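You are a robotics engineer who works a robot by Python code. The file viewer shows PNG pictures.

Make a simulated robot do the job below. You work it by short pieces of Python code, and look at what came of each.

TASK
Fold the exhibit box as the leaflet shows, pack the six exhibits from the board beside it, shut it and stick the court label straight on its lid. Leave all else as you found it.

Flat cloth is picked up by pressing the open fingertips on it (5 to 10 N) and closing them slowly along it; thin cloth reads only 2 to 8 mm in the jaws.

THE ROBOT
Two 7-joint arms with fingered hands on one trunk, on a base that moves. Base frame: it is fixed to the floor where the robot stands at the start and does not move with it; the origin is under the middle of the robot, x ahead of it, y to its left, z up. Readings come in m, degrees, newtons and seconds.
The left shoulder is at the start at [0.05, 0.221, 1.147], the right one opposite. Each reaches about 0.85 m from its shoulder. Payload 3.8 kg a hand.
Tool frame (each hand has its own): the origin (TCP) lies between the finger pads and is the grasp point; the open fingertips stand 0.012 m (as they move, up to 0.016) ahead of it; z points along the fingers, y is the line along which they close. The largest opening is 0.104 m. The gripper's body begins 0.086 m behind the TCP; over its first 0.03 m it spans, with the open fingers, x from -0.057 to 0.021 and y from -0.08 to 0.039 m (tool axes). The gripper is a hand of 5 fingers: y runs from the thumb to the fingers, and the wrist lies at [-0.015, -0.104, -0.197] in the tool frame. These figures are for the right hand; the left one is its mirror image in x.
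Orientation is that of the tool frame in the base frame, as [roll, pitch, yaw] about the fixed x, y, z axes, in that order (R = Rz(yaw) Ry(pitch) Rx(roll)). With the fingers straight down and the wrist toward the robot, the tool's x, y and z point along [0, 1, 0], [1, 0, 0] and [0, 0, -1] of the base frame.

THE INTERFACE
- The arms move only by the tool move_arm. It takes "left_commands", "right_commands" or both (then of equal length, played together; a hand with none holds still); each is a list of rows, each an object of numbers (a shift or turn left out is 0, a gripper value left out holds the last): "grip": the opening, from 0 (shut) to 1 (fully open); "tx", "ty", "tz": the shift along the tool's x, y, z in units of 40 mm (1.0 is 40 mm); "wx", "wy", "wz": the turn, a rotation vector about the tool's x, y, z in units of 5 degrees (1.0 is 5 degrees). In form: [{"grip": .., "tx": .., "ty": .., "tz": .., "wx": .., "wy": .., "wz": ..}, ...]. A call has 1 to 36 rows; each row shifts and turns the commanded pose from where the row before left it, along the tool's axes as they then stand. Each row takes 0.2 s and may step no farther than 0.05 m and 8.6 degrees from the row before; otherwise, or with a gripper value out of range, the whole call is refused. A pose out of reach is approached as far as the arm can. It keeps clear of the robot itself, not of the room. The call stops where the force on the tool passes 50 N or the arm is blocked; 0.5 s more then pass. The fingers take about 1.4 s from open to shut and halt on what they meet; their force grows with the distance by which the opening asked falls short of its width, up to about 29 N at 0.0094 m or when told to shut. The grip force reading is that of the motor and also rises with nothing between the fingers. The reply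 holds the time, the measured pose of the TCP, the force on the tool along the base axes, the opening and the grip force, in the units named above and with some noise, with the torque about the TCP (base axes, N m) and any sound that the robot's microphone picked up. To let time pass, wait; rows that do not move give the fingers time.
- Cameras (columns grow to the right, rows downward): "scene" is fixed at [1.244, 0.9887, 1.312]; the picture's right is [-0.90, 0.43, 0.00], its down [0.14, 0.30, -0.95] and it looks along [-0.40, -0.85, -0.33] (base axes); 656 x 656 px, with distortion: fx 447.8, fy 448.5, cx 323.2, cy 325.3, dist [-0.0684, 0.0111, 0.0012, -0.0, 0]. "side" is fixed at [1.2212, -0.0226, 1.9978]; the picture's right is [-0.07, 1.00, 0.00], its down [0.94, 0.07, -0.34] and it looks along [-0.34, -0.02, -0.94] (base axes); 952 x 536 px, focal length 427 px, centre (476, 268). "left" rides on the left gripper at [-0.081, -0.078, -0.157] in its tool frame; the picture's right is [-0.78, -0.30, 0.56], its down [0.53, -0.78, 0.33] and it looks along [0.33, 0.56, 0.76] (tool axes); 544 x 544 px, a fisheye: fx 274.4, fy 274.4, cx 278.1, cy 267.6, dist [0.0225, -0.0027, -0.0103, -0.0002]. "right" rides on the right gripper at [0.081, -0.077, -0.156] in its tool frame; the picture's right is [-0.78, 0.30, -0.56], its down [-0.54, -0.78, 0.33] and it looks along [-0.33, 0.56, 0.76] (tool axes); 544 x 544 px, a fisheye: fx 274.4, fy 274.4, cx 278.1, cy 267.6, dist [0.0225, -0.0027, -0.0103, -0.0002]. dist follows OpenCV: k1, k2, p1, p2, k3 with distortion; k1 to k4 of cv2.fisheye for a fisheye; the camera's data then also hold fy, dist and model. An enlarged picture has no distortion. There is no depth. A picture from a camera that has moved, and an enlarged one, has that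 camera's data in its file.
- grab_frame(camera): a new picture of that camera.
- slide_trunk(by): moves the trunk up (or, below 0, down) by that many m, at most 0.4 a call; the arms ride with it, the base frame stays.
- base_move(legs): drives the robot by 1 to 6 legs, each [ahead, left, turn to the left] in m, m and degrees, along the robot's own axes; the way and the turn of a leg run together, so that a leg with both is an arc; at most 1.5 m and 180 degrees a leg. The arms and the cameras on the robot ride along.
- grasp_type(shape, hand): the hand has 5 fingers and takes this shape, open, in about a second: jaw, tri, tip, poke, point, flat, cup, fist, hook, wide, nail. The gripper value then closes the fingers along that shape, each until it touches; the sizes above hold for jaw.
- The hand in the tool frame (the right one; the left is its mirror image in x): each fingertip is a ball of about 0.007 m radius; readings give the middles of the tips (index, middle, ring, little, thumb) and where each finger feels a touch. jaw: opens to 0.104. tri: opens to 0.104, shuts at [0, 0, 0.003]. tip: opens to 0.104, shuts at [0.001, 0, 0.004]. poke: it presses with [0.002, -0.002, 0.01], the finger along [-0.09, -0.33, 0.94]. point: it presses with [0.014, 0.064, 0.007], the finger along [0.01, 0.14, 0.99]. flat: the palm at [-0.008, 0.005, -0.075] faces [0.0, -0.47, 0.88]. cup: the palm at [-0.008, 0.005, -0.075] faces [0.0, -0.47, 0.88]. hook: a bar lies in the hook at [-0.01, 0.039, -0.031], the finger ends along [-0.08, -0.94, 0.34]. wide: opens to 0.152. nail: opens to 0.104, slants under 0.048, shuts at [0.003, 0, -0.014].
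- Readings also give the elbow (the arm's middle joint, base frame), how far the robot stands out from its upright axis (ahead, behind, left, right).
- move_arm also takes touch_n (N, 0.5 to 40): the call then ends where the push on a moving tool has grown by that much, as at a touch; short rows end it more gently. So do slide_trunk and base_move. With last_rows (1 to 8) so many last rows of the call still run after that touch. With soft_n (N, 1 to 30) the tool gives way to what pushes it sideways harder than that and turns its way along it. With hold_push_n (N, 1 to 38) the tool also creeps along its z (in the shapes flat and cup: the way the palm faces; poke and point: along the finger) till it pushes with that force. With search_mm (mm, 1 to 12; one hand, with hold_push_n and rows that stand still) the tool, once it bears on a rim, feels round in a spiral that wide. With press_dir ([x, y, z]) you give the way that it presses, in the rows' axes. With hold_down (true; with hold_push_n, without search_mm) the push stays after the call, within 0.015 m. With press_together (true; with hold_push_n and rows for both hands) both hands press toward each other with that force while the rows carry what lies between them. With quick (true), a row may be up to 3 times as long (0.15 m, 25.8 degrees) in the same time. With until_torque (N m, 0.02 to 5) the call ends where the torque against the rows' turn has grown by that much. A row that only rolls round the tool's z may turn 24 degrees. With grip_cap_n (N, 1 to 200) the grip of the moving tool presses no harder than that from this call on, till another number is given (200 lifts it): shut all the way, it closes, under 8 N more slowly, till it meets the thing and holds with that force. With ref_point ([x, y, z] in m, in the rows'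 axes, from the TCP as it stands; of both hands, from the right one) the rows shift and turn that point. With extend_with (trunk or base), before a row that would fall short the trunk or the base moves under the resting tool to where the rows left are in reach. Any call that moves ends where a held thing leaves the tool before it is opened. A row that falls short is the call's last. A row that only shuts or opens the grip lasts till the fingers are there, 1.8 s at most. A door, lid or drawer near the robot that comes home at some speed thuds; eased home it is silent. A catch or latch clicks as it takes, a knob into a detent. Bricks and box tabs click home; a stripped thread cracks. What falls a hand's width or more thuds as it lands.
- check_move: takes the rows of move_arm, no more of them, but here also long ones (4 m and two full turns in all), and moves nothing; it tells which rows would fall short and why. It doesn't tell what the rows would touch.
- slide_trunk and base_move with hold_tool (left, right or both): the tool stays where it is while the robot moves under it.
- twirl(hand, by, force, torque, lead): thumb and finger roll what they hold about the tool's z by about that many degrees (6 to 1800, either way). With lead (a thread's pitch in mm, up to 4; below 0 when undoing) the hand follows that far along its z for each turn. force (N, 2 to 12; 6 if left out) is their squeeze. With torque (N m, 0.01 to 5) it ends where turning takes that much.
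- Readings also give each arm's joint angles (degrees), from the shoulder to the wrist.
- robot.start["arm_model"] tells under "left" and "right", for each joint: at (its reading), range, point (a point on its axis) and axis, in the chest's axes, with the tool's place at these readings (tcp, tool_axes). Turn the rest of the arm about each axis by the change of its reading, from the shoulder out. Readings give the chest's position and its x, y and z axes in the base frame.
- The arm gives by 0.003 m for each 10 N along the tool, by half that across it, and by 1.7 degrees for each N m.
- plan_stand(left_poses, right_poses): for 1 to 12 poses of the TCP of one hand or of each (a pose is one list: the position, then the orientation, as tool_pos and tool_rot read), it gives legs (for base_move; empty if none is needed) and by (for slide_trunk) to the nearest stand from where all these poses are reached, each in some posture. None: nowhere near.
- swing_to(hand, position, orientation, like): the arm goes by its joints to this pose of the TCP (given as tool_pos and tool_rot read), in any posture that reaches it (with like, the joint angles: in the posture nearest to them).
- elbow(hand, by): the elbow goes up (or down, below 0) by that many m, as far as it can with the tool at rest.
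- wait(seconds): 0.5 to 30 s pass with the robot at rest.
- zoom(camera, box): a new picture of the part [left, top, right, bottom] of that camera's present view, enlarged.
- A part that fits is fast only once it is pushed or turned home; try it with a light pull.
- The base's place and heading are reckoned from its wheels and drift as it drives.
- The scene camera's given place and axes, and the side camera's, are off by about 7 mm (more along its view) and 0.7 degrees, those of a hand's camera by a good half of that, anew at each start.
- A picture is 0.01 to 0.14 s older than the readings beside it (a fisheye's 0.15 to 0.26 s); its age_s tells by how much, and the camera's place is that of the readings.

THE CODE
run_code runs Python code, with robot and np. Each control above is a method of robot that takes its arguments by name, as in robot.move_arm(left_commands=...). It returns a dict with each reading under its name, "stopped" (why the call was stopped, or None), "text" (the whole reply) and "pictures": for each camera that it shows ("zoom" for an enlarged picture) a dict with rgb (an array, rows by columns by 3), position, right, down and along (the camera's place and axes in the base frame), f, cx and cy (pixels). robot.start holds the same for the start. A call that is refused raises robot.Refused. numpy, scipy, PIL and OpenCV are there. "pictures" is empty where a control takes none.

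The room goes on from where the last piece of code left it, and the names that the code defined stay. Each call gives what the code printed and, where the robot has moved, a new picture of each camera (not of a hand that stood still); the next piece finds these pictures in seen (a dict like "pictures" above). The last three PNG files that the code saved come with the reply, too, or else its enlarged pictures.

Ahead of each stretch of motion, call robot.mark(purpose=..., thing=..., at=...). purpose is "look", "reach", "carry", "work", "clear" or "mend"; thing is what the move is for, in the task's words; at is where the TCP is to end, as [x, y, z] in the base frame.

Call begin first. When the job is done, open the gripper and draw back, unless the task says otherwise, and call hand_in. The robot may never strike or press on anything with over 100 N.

Request:
begin()

```text
The code runs in /workdir/runs/start0.
time_s: 0.0
left_tool_pos: [0.4174, 0.2263, 1.0358]
left_tool_rot: [-180.0, 0.0, 89.9]
left_force: [0.0, -0.2, -0.3]
left_ft_torque: [0.0, -0.01, -0.02]
left_finger_gap: 0.104
left_gripper_force: 0.0
left_shape: jaw
left_fingertips: [[-0.0055, 0.0582, 0.0027], [0.0114, 0.0584, 0.0042], [0.0286, 0.0601, 0.0004], [0.0434, 0.0571, -0.0199], [0.0003, -0.0594, 0.0022]]
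left_joint angles: [44.8, 54.8, -12.8, 138.5, 56.7, -107.9, 47.1]
left_elbow: [0.1774, 0.4536, 1.0249]
right_tool_pos: [0.4575, -0.4757, 1.0381]
right_tool_rot: [-180.0, 0.1, 90.0]
right_force: [0.2, -0.2, 0.6]
right_ft_torque: [0.0, -0.04, 0.0]
right_finger_gap: 0.1039
right_gripper_force: 0.0
right_shape: jaw
right_fingertips: [[0.0056, 0.0579, 0.0026], [-0.0103, 0.0585, 0.0038], [-0.0278, 0.0596, 0.0005], [-0.0429, 0.0569, -0.0186], [0.0003, -0.059, 0.0018]]
right_joint angles: [-0.7, 73.7, 35.7, 107.5, 75.8, -82.9, 7.7]
right_elbow: [0.0642, -0.5072, 1.079]
trunk travel left (down, up): [-0.225, 0.231]
robot x, y, heading: [-0.0009, -0.003, 0.0]
stands out: [0.534, 0.316, 0.535, 0.568]
chest position: [0.0119, -0.0001, 1.1519]
chest axes: [[0.99, 0.0, -0.141], [0.0, 1.0, 0.0], [0.141, 0.0, 0.99]]
at 0 s; pictures: scene, right, left, side
```

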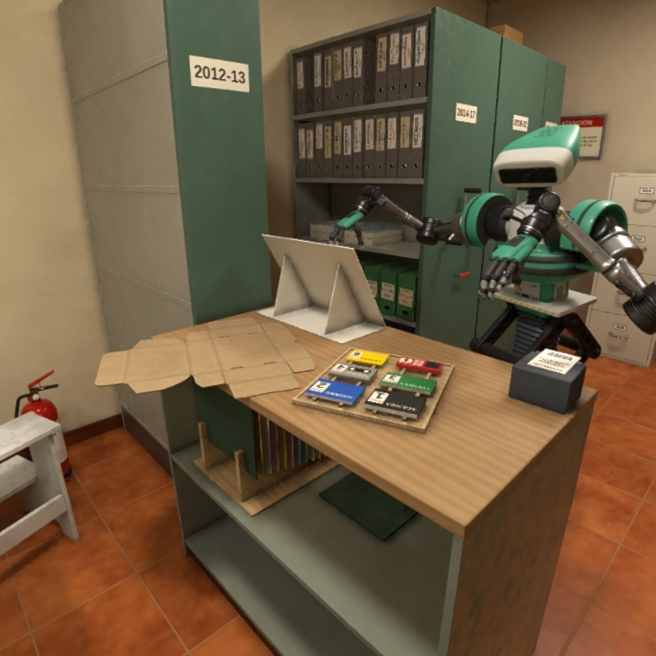

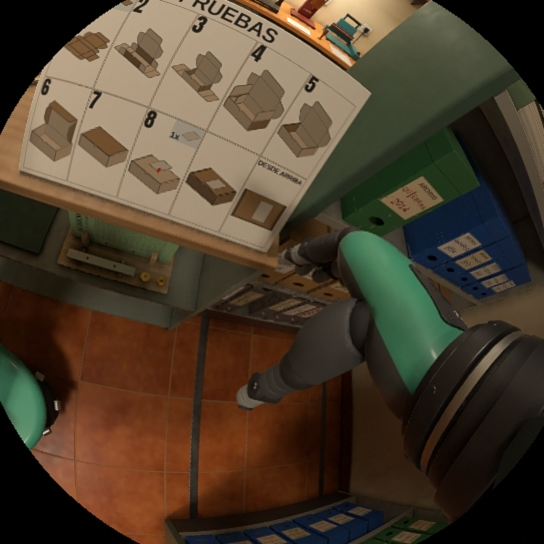

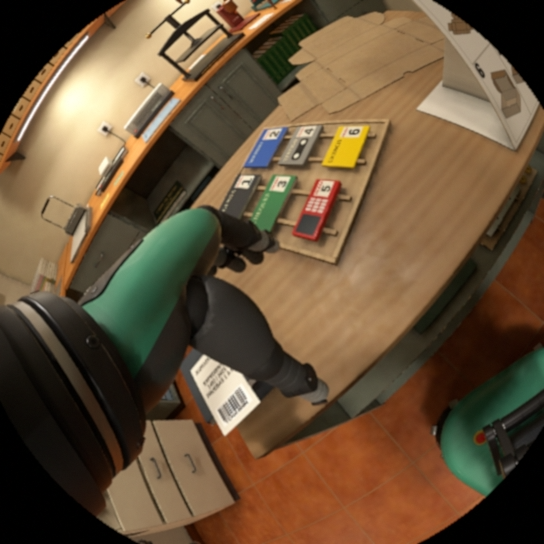

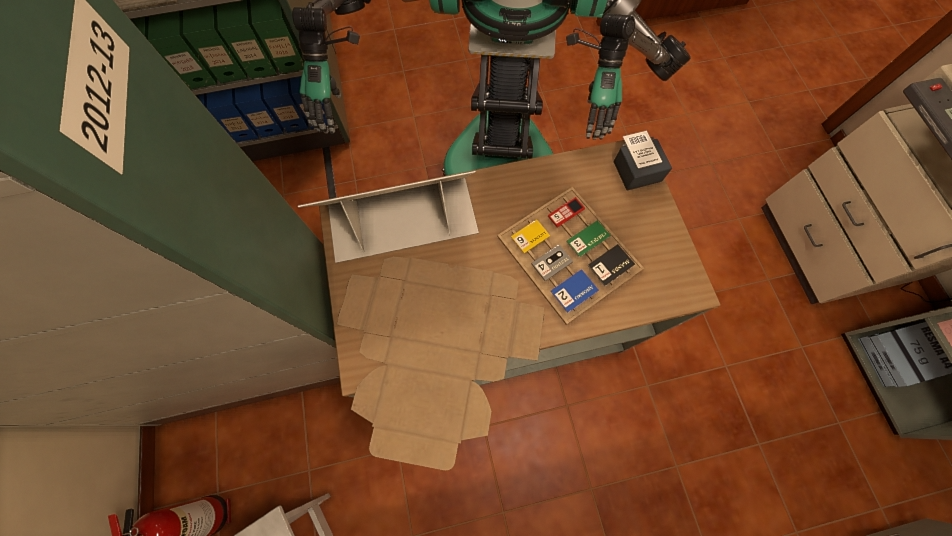

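```python
from PIL import Image
import cv2, json
def save(p,name):
    Image.fromarray(p['rgb'] if isinstance(p,dict) else p).save(name)
print(robot.start.keys())
print({k:(v if k!='rgb' else v.shape) for k,v in robot.start['pictures']['right'].items()})
r=robot.zoom(camera='right',box=[10,0,200,190]); save(r['pictures']['zoom'],'a.png')
r=robot.zoom(camera='right',box=[170,20,380,230]); save(r['pictures']['zoom'],'b.png')
r=robot.zoom(camera='right',box=[100,90,300,270]); save(r['pictures']['zoom'],'c.png')
print({k:(v if k!='rgb' else v.shape) for k,v in r['pictures']['zoom'].items()})
```

```text
dict_keys(['stopped', 'text', 'time_s', 'left_tool_pos', 'left_tool_rot', 'left_force', 'left_ft_torque', 'left_finger_gap', 'left_gripper_force', 'left_shape', 'left_fingertips', 'left_joint angles', 'left_elbow', 'right_tool_pos', 'right_tool_rot', 'right_force', 'right_ft_torque', 'right_finger_gap', 'right_gripper_force', 'right_shape', 'right_fingertips', 'right_joint angles', 'right_elbow', 'trunk travel left (down, up)', 'robot x, y, heading', 'stands out', 'chest position', 'chest axes', 'pictures', 'arm_model'])
{'position': array([ 0.3812, -0.3953,  1.1942]), 'right': array([ 0.2971, -0.7744,  0.5586]), 'down': array([-0.7761, -0.5366, -0.3313]), 'along': array([ 0.5562, -0.3351, -0.7605]), 'f': 274.4, 'cx': 278.1, 'cy': 267.6, 'fy': 274.4, 'dist': array([ 0.0225, -0.0027, -0.0103, -0.0002]), 'model': 'fisheye', 'age_s': 0.225, 'rgb': (544, 544, 3)}
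{'position': array([ 0.3812, -0.3953,  1.1942]), 'right': array([ 0.2971, -0.7744,  0.5586]), 'down': array([-0.7761, -0.5366, -0.3313]), 'along': array([ 0.5562, -0.3351, -0.7605]), 'f': 545.4, 'cx': 493.3, 'cy': 514.9, 'age_s': 0.225, 'rgb': (544, 544, 3)}
at 0 s; pictures: a.png, b.png, c.png
```

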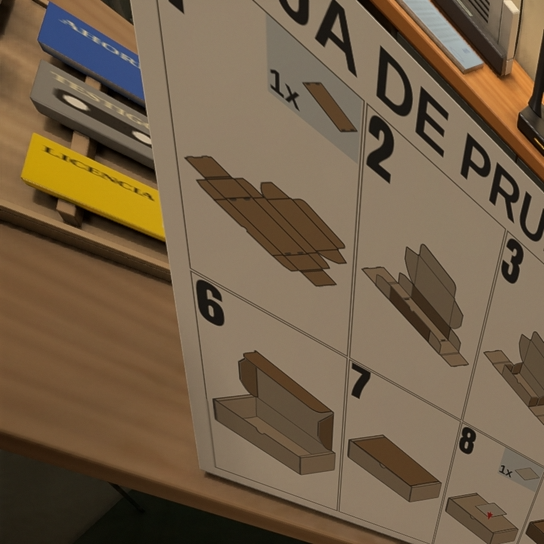

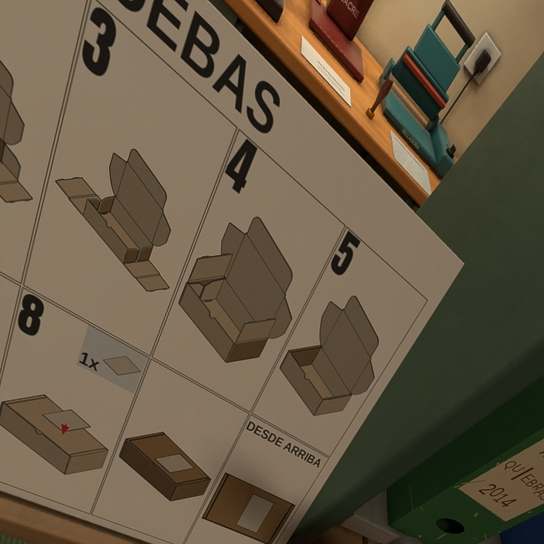

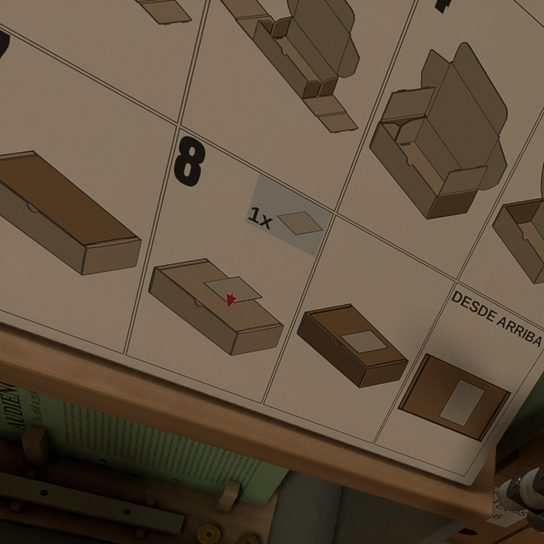

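```python
lib = r'''
import numpy as np, cv2
from PIL import Image
from scipy.spatial.transform import Rotation as Rot
def save(p,name):
    Image.fromarray(p['rgb'] if isinstance(p,dict) else p).save(name)
def camR(p): return np.array([p['right'],p['down'],p['along']],float)
def proj(p,P):
    P=np.atleast_2d(np.asarray(P,float))
    q=(P-np.asarray(p['position']))@camR(p).T
    f=p['f']; fy=p.get('fy',f); d=p.get('dist',None)
    if d is not None and p.get('model','')=='fisheye':
        r=np.hypot(q[:,0],q[:,1]); th=np.arctan2(r,q[:,2])
        td=th*(1+d[0]*th**2+d[1]*th**4+d[2]*th**6+d[3]*th**8)
        x=q[:,0]/np.maximum(r,1e-12)*td; y=q[:,1]/np.maximum(r,1e-12)*td
    else:
        x=q[:,0]/q[:,2]; y=q[:,1]/q[:,2]
        if d is not None:
            r2=x*x+y*y; k=1+d[0]*r2+d[1]*r2**2+d[4]*r2**3
            x,y=x*k+2*d[2]*x*y+d[3]*(r2+2*x*x), y*k+d[2]*(r2+2*y*y)+2*d[3]*x*y
    return np.stack([p['cx']+f*x,p['cy']+fy*y],1)
def ray(p,uv):
    u,v=uv; f=p['f']; fy=p.get('fy',f); d=p.get('dist',None)
    x=(u-p['cx'])/f; y=(v-p['cy'])/fy
    if d is not None and p.get('model','')=='fisheye':
        td=np.hypot(x,y); th=td
        for i in range(30): th=td/(1+d[0]*th**2+d[1]*th**4+d[2]*th**6+d[3]*th**8)
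        q=np.array([x/max(td,1e-12)*np.sin(th),y/max(td,1e-12)*np.sin(th),np.cos(th)])
    else:
        if d is not None:
            x0,y0=x,y
            for i in range(30):
                r2=x*x+y*y; k=1+d[0]*r2+d[1]*r2**2+d[4]*r2**3
                x,y=(x0-2*d[2]*x*y-d[3]*(r2+2*x*x))/k,(y0-d[2]*(r2+2*y*y)-2*d[3]*x*y)/k
        q=np.array([x,y,1.])
    w=camR(p).T@q
    return w/np.linalg.norm(w)
def onz(p,uv,z):
    w=ray(p,uv); o=np.asarray(p['position'],float); return o+w*(z-o[2])/w[2]
def tri(obs):
    A=np.zeros((3,3));b=np.zeros(3)
    for p,uv in obs:
        w=ray(p,uv);M=np.eye(3)-np.outer(w,w);A+=M;b+=M@np.asarray(p['position'])
    X=np.linalg.solve(A,b)
    res=[np.linalg.norm(np.cross(X-np.asarray(p['position']),ray(p,uv))) for p,uv in obs]
    return X,np.round(res,4)
def rect(p,O,U,V,w,h,res):
    # pixel (i col, j row) -> O+U*i*res+V*j*res
    ii,jj=np.meshgrid(np.arange(w),np.arange(h))
    P=np.asarray(O)+ii.reshape(-1,1)*res*np.asarray(U)+jj.reshape(-1,1)*res*np.asarray(V)
    uv=proj(p,P).astype(np.float32)
    return cv2.remap(p['rgb'],uv[:,0].reshape(h,w),uv[:,1].reshape(h,w),cv2.INTER_CUBIC)
def look_at(p,c,half_deg,size=800,up=(0,0,1)):
    # virtual pinhole view towards world direction c
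    a=np.asarray(c,float); a/=np.linalg.norm(a); r=np.cross(a,up); r/=np.linalg.norm(r); d=np.cross(a,r)
    f=size/2/np.tan(np.radians(half_deg)); O=np.asarray(p['position'])+a-(r+d)*size/2/f
    img=rect(p,O,r,d,size,size,1/f)
    return dict(rgb=img,position=p['position'],right=r,down=d,along=a,f=f,cx=size/2,cy=size/2)
'''
open('lib.py','w').write(lib); exec(lib)
S0=robot.start['pictures']
R0=S0['right'];
# leaflet plane from triangulation
for n,obs in dict(tr=[(R0,(371,94)),(S0['side'],(299,206)),(S0['scene'],(262,235))],
  ).items(): print(n,tri(obs))
for n,obs in dict(tableFL=[(S0['side'],(719,304)),(S0['scene'],(464,526))],tableNL=[(S0['left'],(255,457)),(S0['scene'],(597,389))],
  lidc=[(S0['side'],(450,470)),(S0['scene'],(97,386))],tl=[(S0['side'],(476,172)),(S0['scene'],(353,249))]).items(): print(n,tri(obs))
for i,b in enumerate([[320,240,570,490],[480,170,660,350]]):
    r=robot.zoom(camera='side',box=b); save(r['pictures']['zoom'],f's{i}.png')
r=robot.zoom(camera='scene',box=[85,230,335,480]); save(r['pictures']['zoom'],'s2.png')
```

```text
tr (array([ 0.78016486, -0.47147051,  1.10734392]), array([0.002 , 0.003 , 0.0035]))
tableFL (array([0.86095848, 0.63045905, 0.84688961]), array([0.0028, 0.0028]))
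tableNL (array([0.31517881, 0.4494879 , 0.85195251]), array([0.0079, 0.0079]))
lidc (array([ 1.33244511, -0.07845032,  0.84085774]), array([0.0041, 0.0041]))
tl (array([ 0.65916928, -0.06398588,  1.11345748]), array([0.0002, 0.0002]))
at 0 s; pictures: s0.png, s1.png, s2.png
```

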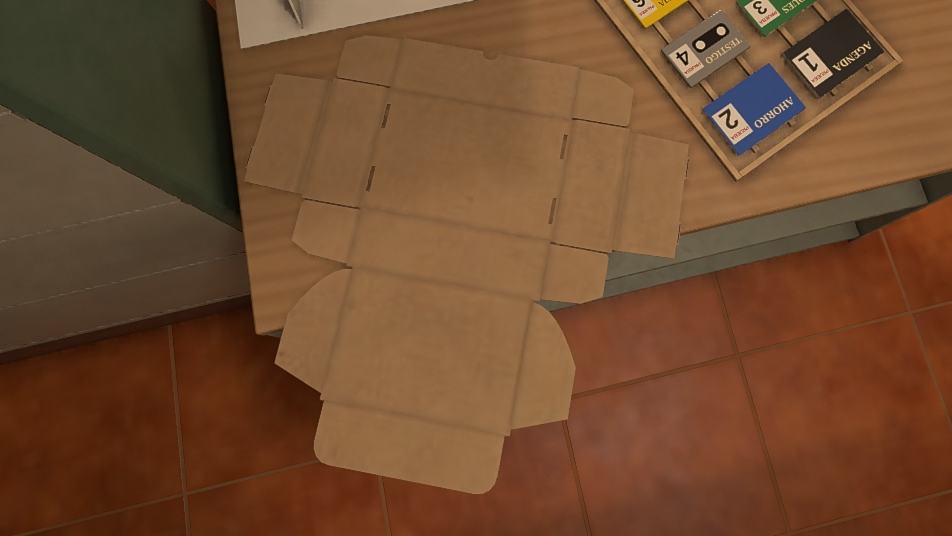

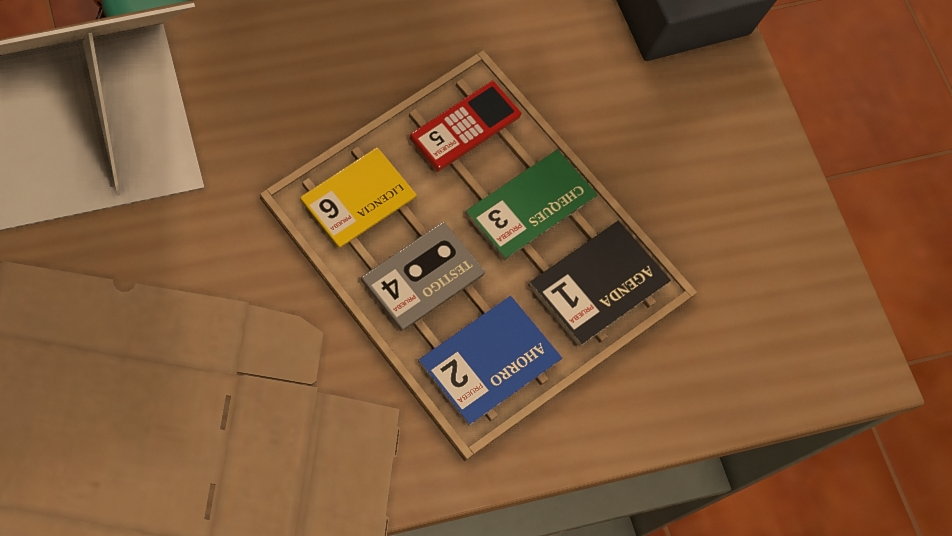

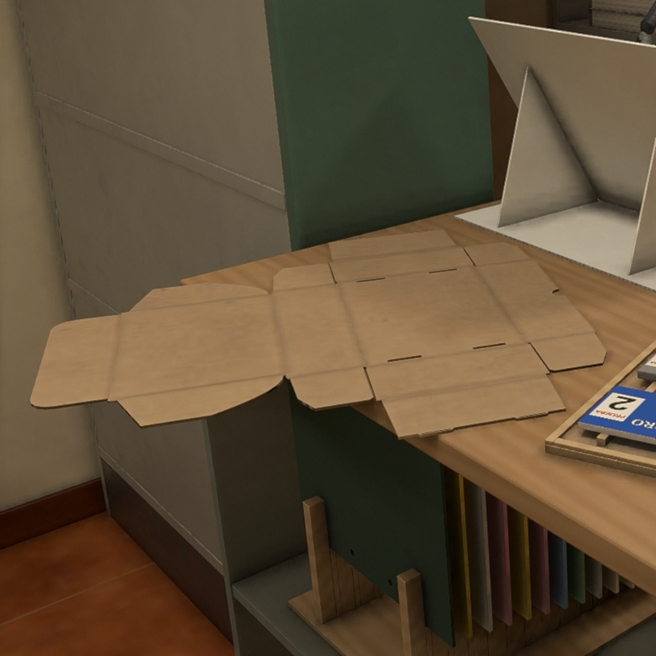

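```python
# leaflet plane
tr=np.array([0.780,-0.4715,1.110]); tl=np.array([0.659,-0.064,1.110])
br=onz(R0,(268,251),0.85); bl=onz(R0,(21,171),0.85)
print(br,bl)
U=(tr-tl)/np.linalg.norm(tr-tl); V=(br-tr); V-=U*(V@U); H=np.linalg.norm(V); V/=H; W=np.linalg.norm(tr-tl)
print(U,V,W,H)
def leaf_rect(u0,v0,w,h,res):
    O=tl+U*u0+V*v0
    c=proj(R0,[O,O+U*w,O+V*h,O+U*w+V*h])
    b=[max(0,c[:,0].min()-8),max(0,c[:,1].min()-8),c[:,0].max()+8,c[:,1].max()+8]
    z=robot.zoom(camera='right',box=[int(x) for x in b])['pictures']['zoom']
    return rect(z,O,U,V,int(w/res),int(h/res),res)
save(rect(R0,tl-U*.02-V*.02,U,V,940,760,0.0005),'a.png')
```

```text
[ 0.6490773  -0.51924461  0.85      ] [ 0.51780197 -0.13087736  0.85      ]
[ 0.28464896 -0.95863182  0.        ] [-0.45220999 -0.13427585 -0.88174606] 0.42508499150169954 0.2948694760900333
at 0 s; pictures: a.png
```

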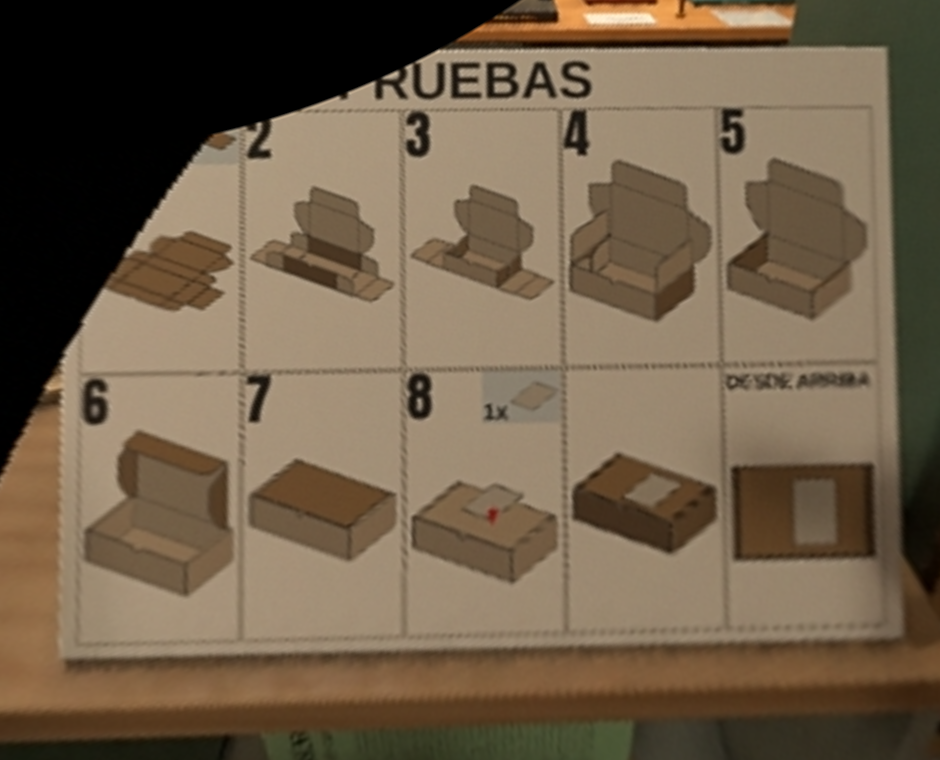

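```python
def panel(c,r):
    return leaf_rect(0.018+0.0805*c,[0.05,0.175][r],0.085,0.105,0.00014)
ims=[panel(c,r) for r in range(2) for c in range(5)]
save(np.hstack(ims[1:3]),'a.png');save(np.hstack(ims[3:5]),'b.png');save(np.hstack(ims[5:7]),'c.png')
```

```text
at 0 s; pictures: a.png, b.png, c.png
```

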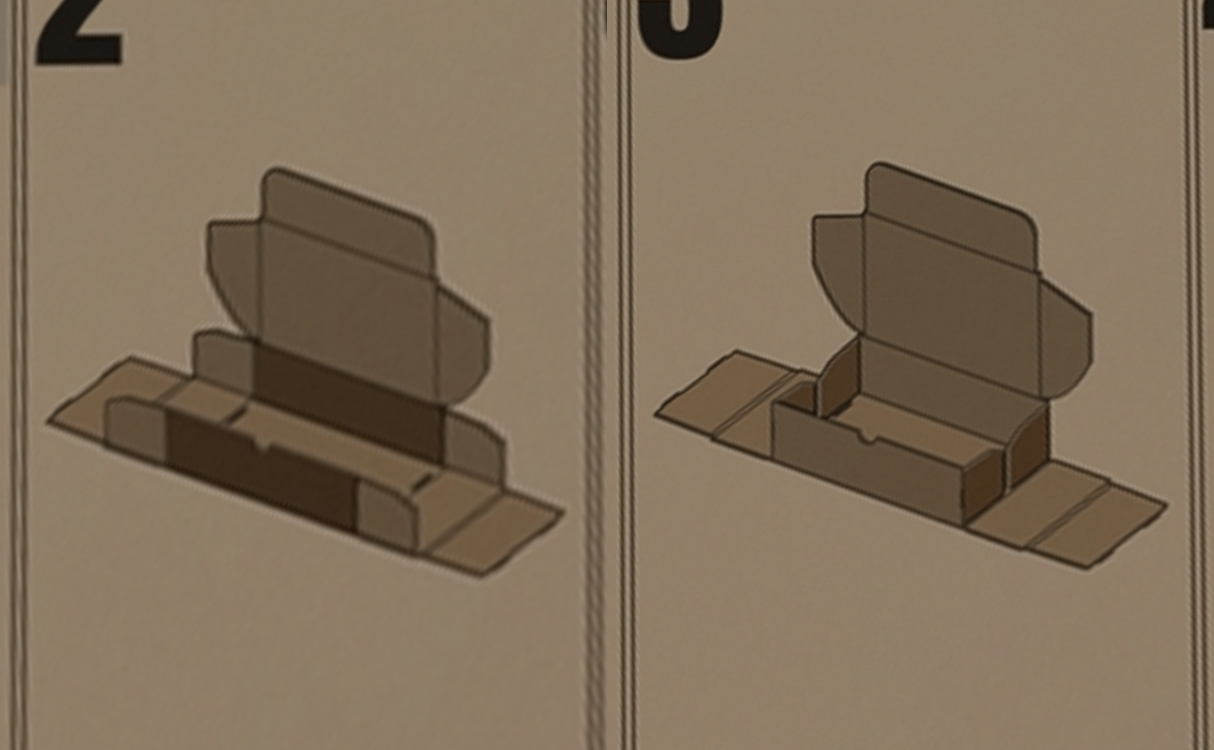

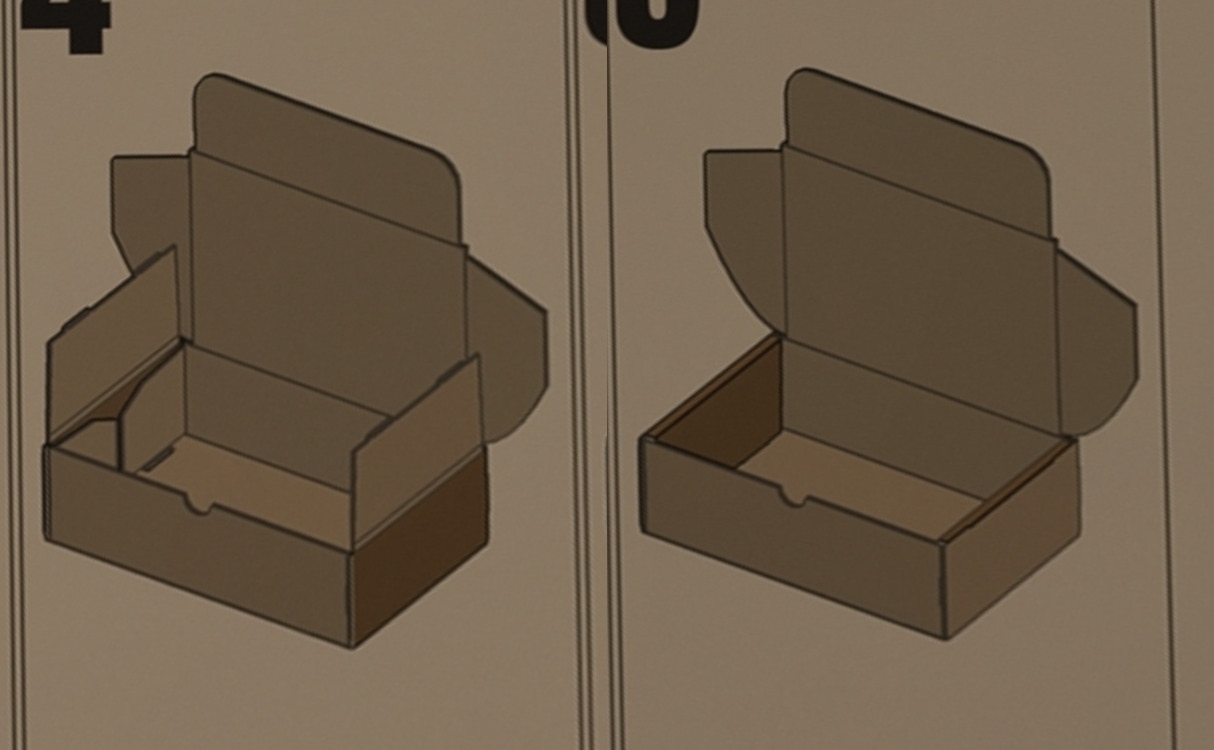

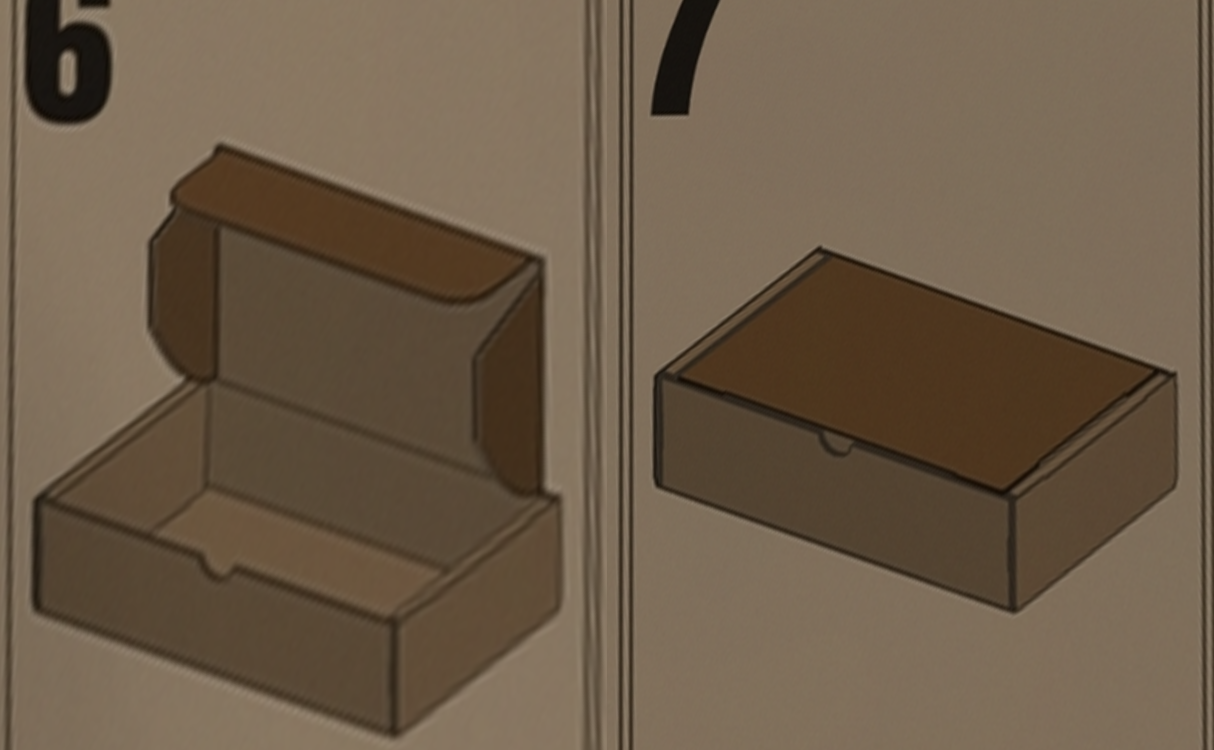

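```python
save(np.hstack(ims[7:10]),'a.png')
r=robot.zoom(camera='side',box=[590,115,700,200]); save(r['pictures']['zoom'],'b.png')
r=robot.zoom(camera='scene',box=[490,320,600,430]); save(r['pictures']['zoom'],'c.png')
```

```text
at 0 s; pictures: a.png, b.png, c.png
```

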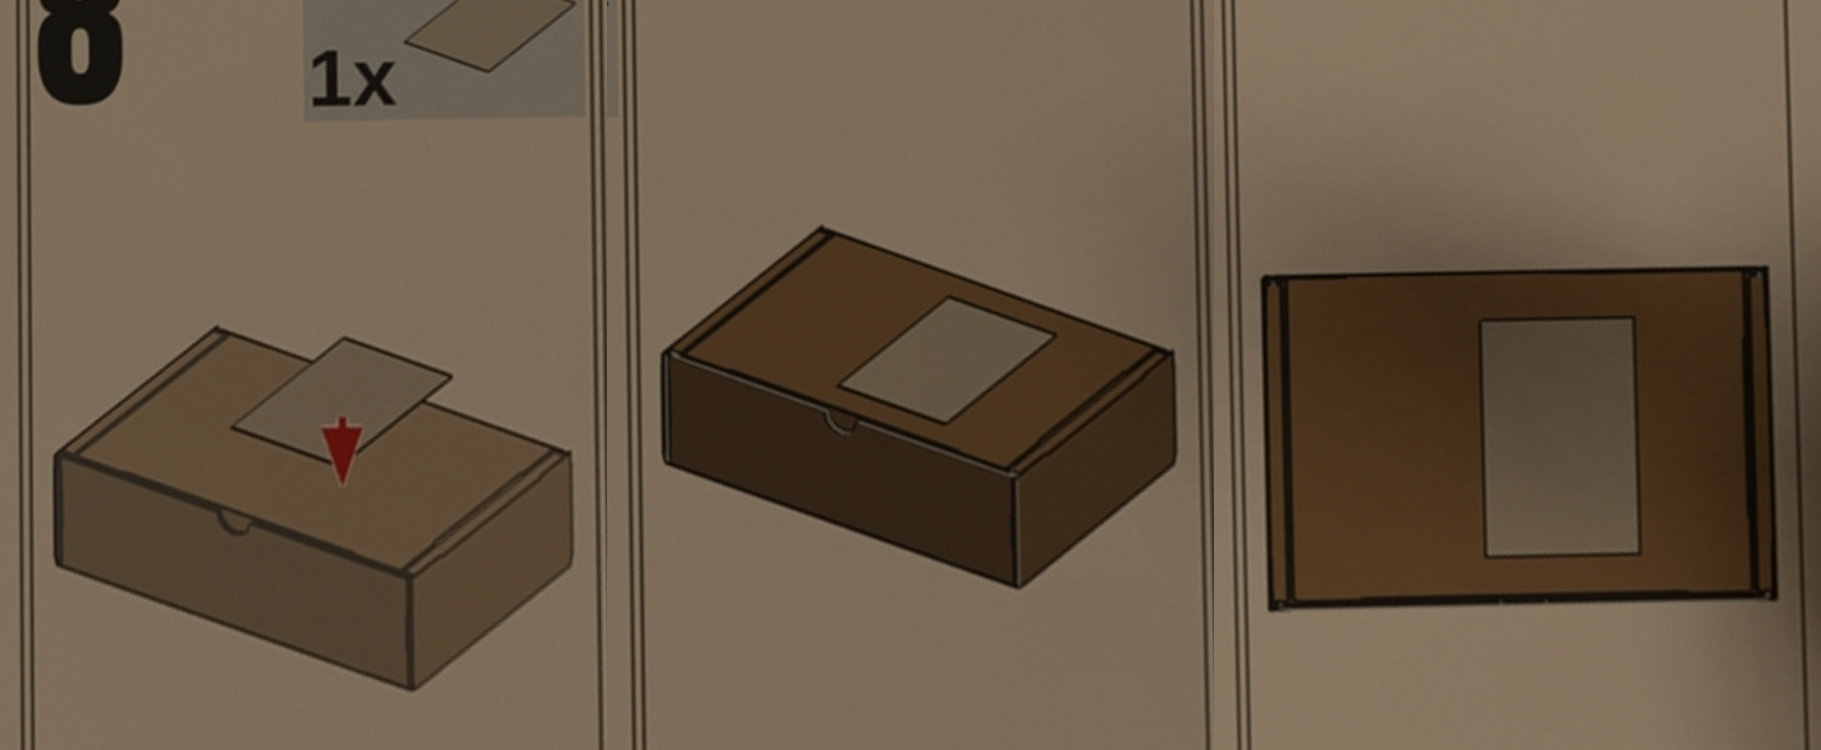

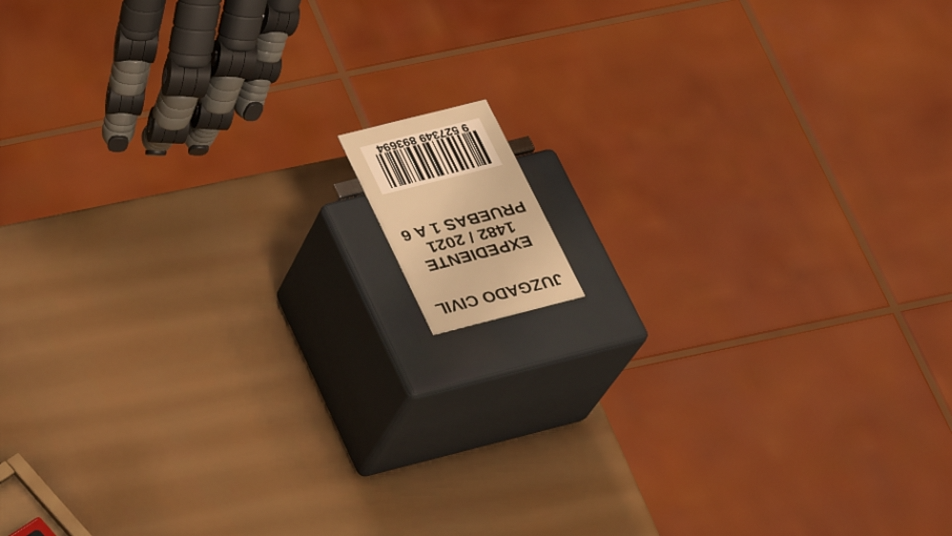

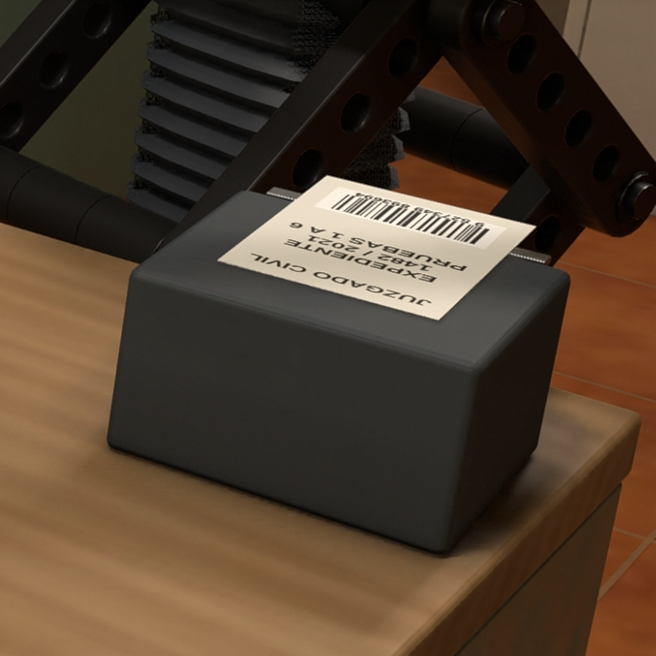

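```python
def Z(cam,box): return robot.zoom(camera=cam,box=[int(b) for b in box])['pictures']['zoom']
def ortho(p,z,x0,x1,y0,y1,res,grid=0.05):
    # up = +x, left = +y
    w=int((y1-y0)/res);h=int((x1-x0)/res)
    im=rect(p,[x1,y1,z],[0,-1,0],[-1,0,0],w,h,res).copy()
    if grid:
        for x in np.arange(np.ceil(x0/grid)*grid,x1,grid):
            j=int(round((x1-x)/res)); cv2.line(im,(0,j),(8,j),(0,255,255),1); cv2.putText(im,f'{x:.2f}',(10,j+4),0,0.4,(0,255,255),1)
            for y in np.arange(np.ceil(y0/grid)*grid,y1,grid):
                i=int(round((y1-y)/res)); cv2.drawMarker(im,(i,j),(0,255,255),0,5,1)
        for y in np.arange(np.ceil(y0/grid)*grid,y1,grid):
            i=int(round((y1-y)/res)); cv2.putText(im,f'{y:.2f}',(i-15,12),0,0.35,(0,255,255),1)
    return im
zs=Z('side',[280,110,740,480])
save(ortho(zs,0.85,0.25,1.45,-0.6,0.7,0.001,0.1),'a.png')
zb=Z('side',[335,250,555,475]); save(zb,'b.png')
zc=Z('scene',[90,290,330,410]); save(zc,'c.png')
print(zb['rgb'].shape,zc['rgb'].shape)
```

```text
(536, 952, 3) (656, 656, 3)
at 0 s; pictures: a.png, b.png, c.png
```

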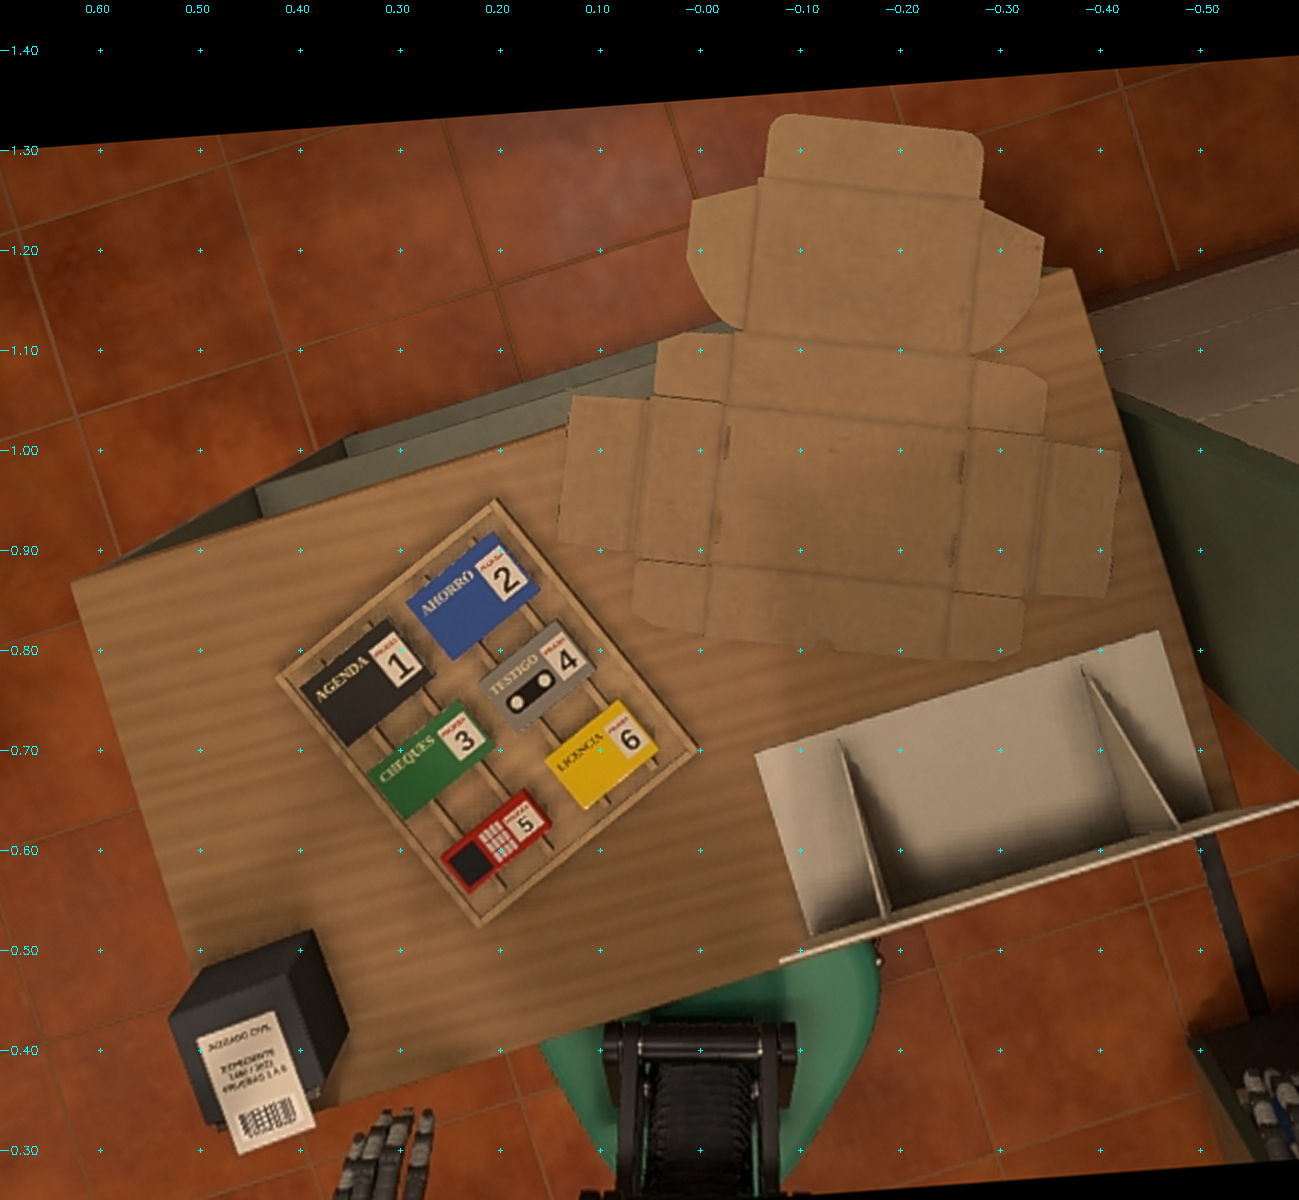

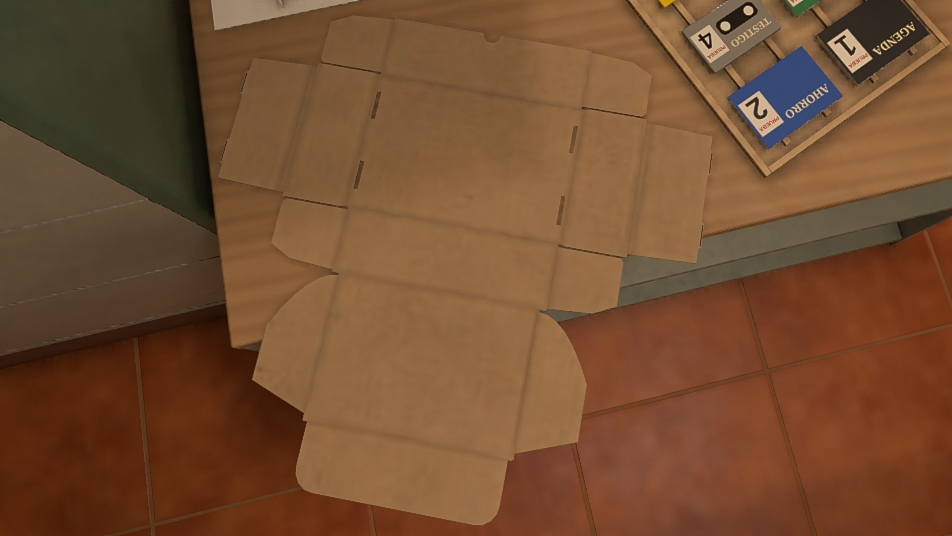

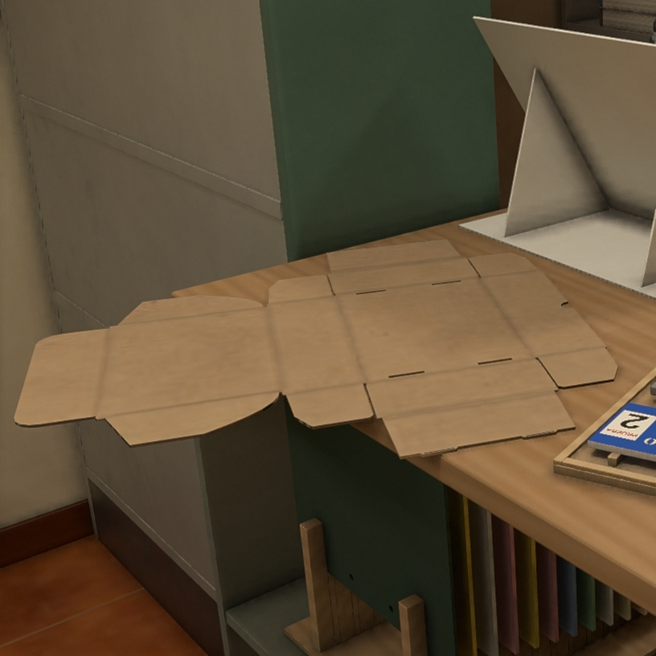

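```python
z1=Z('scene',[215,340,325,410]); save(z1,'a.png')
z2=Z('scene',[90,325,200,410]); save(z2,'b.png')
z3=Z('left',[270,5,450,130]); save(z3,'c.png')
```

```text
at 0 s; pictures: a.png, b.png, c.png
```

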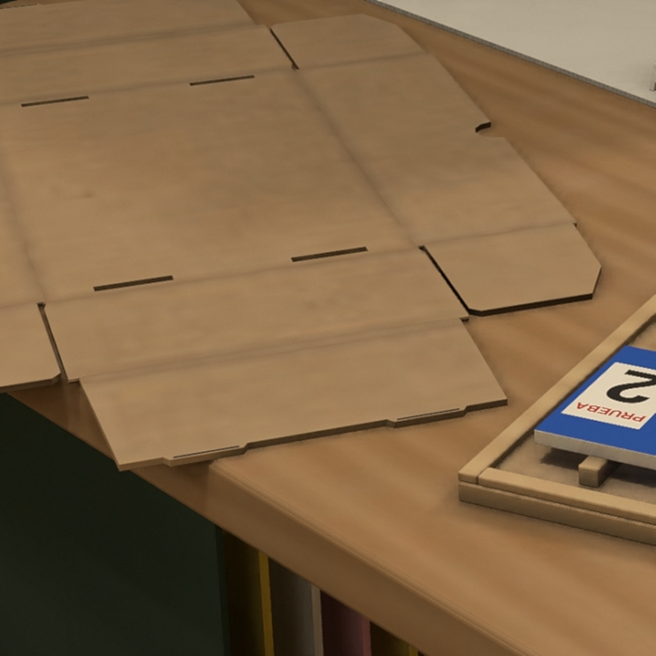

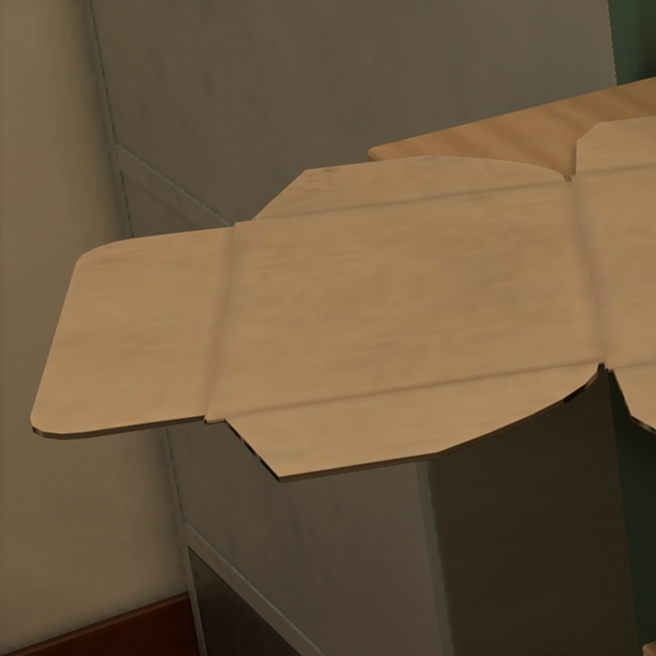

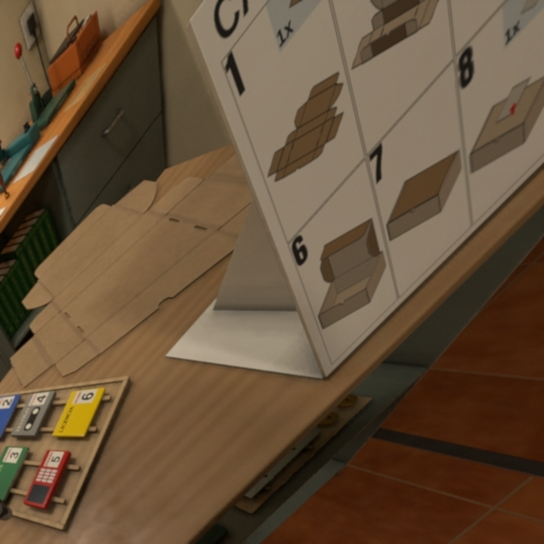

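```python
save(ortho(S0['side'],0.0,-0.8,2.0,-1.6,2.2,0.003,0.2),'a.png')
print(json.dumps(robot.start['arm_model'],default=lambda o:o.tolist()))
print(robot.start['text'])
```

```text
{"left": {"at": [44.77, 54.8, -12.84, 138.52, 56.73, -107.94, 47.12], "range": [[-66.0, 170.0], [-23.0, 147.0], [-147.0, 147.0], [2.0, 144.0], [-164.0, 164.0], [-115.0, 115.0], [-172.0, 172.0]], "point": [[0.0398, 0.1521, 0.0002], [0.0398, 0.2212, 0.0002], [0.0753, 0.2927, -0.0356], [0.1826, 0.456, -0.1028], [0.2338, 0.396, -0.0275], [0.2871, 0.2406, 0.1233], [0.326, 0.2406, 0.0845]], "axis": [[0.0, -1.0, 0.0], [0.7098, 0.0, 0.7044], [-0.406, -0.8172, 0.4091], [0.4035, -0.562, -0.7221], [-0.239, 0.697, -0.6761], [-0.5172, -0.6806, -0.5189], [-0.7083, 0.0, 0.7059]], "slides": [false, false, false, false, false, false, false], "tcp": [0.4183, 0.2256, -0.0572], "tool_axes": [[-0.0002, 1.0, -0.0002], [0.99, 0.0002, 0.1408], [0.1408, -0.0002, -0.99]]}, "right": {"at": [-0.73, 73.74, 35.71, 107.52, 75.79, -82.86, 7.68], "range": [[-66.0, 170.0], [-23.0, 147.0], [-147.0, 147.0], [2.0, 144.0], [-164.0, 164.0], [-115.0, 115.0], [-172.0, 172.0]], "point": [[0.0398, -0.152, 0.0002], [0.0398, -0.221, 0.0002], [0.0394, -0.3052, -0.0243], [0.0629, -0.5062, -0.0652], [0.1522, -0.5208, -0.0043], [0.3266, -0.4911, 0.1315], [0.3656, -0.4911, 0.0926]], "axis": [[0.0, -1.0, 0.0], [-0.9999, 0.0, 0.0126], [-0.0035, -0.96, -0.28], [-0.5738, -0.2273, 0.7868], [0.782, 0.1332, 0.6089], [0.0949, -0.991, 0.0949], [0.7084, 0.0002, -0.7058]], "slides": [false, false, false, false, false, false, false], "tcp": [0.4578, -0.476, -0.0491], "tool_axes": [[-0.0005, 1.0, -0.0002], [0.99, 0.0006, 0.141], [0.141, -0.0001, -0.99]]}}
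time_s: 0.0
left_tool_pos: [0.4174, 0.2263, 1.0358]
left_tool_rot: [-180.0, 0.0, 89.9]
left_force: [0.0, -0.2, -0.3]
left_ft_torque: [0.0, -0.01, -0.02]
left_finger_gap: 0.104
left_gripper_force: 0.0
left_shape: jaw
left_fingertips: [[-0.0055, 0.0582, 0.0027], [0.0114, 0.0584, 0.0042], [0.0286, 0.0601, 0.0004], [0.0434, 0.0571, -0.0199], [0.0003, -0.0594, 0.0022]]
left_joint angles: [44.8, 54.8, -12.8, 138.5, 56.7, -107.9, 47.1]
left_elbow: [0.1774, 0.4536, 1.0249]
right_tool_pos: [0.4575, -0.4757, 1.0381]
right_tool_rot: [-180.0, 0.1, 90.0]
right_force: [0.2, -0.2, 0.6]
right_ft_torque: [0.0, -0.04, 0.0]
right_finger_gap: 0.1039
right_gripper_force: 0.0
right_shape: jaw
right_fingertips: [[0.0056, 0.0579, 0.0026], [-0.0103, 0.0585, 0.0038], [-0.0278, 0.0596, 0.0005], [-0.0429, 0.0569, -0.0186], [0.0003, -0.059, 0.0018]]
right_joint angles: [-0.7, 73.7, 35.7, 107.5, 75.8, -82.9, 7.7]
right_elbow: [0.0642, -0.5072, 1.079]
trunk travel left (down, up): [-0.225, 0.231]
robot x, y, heading: [-0.0009, -0.003, 0.0]
stands out: [0.534, 0.316, 0.535, 0.568]
chest position: [0.0119, -0.0001, 1.1519]
chest axes: [[0.99, 0.0, -0.141], [0.0, 1.0, 0.0], [0.141, 0.0, 0.99]]
at 0 s; pictures: a.png
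```

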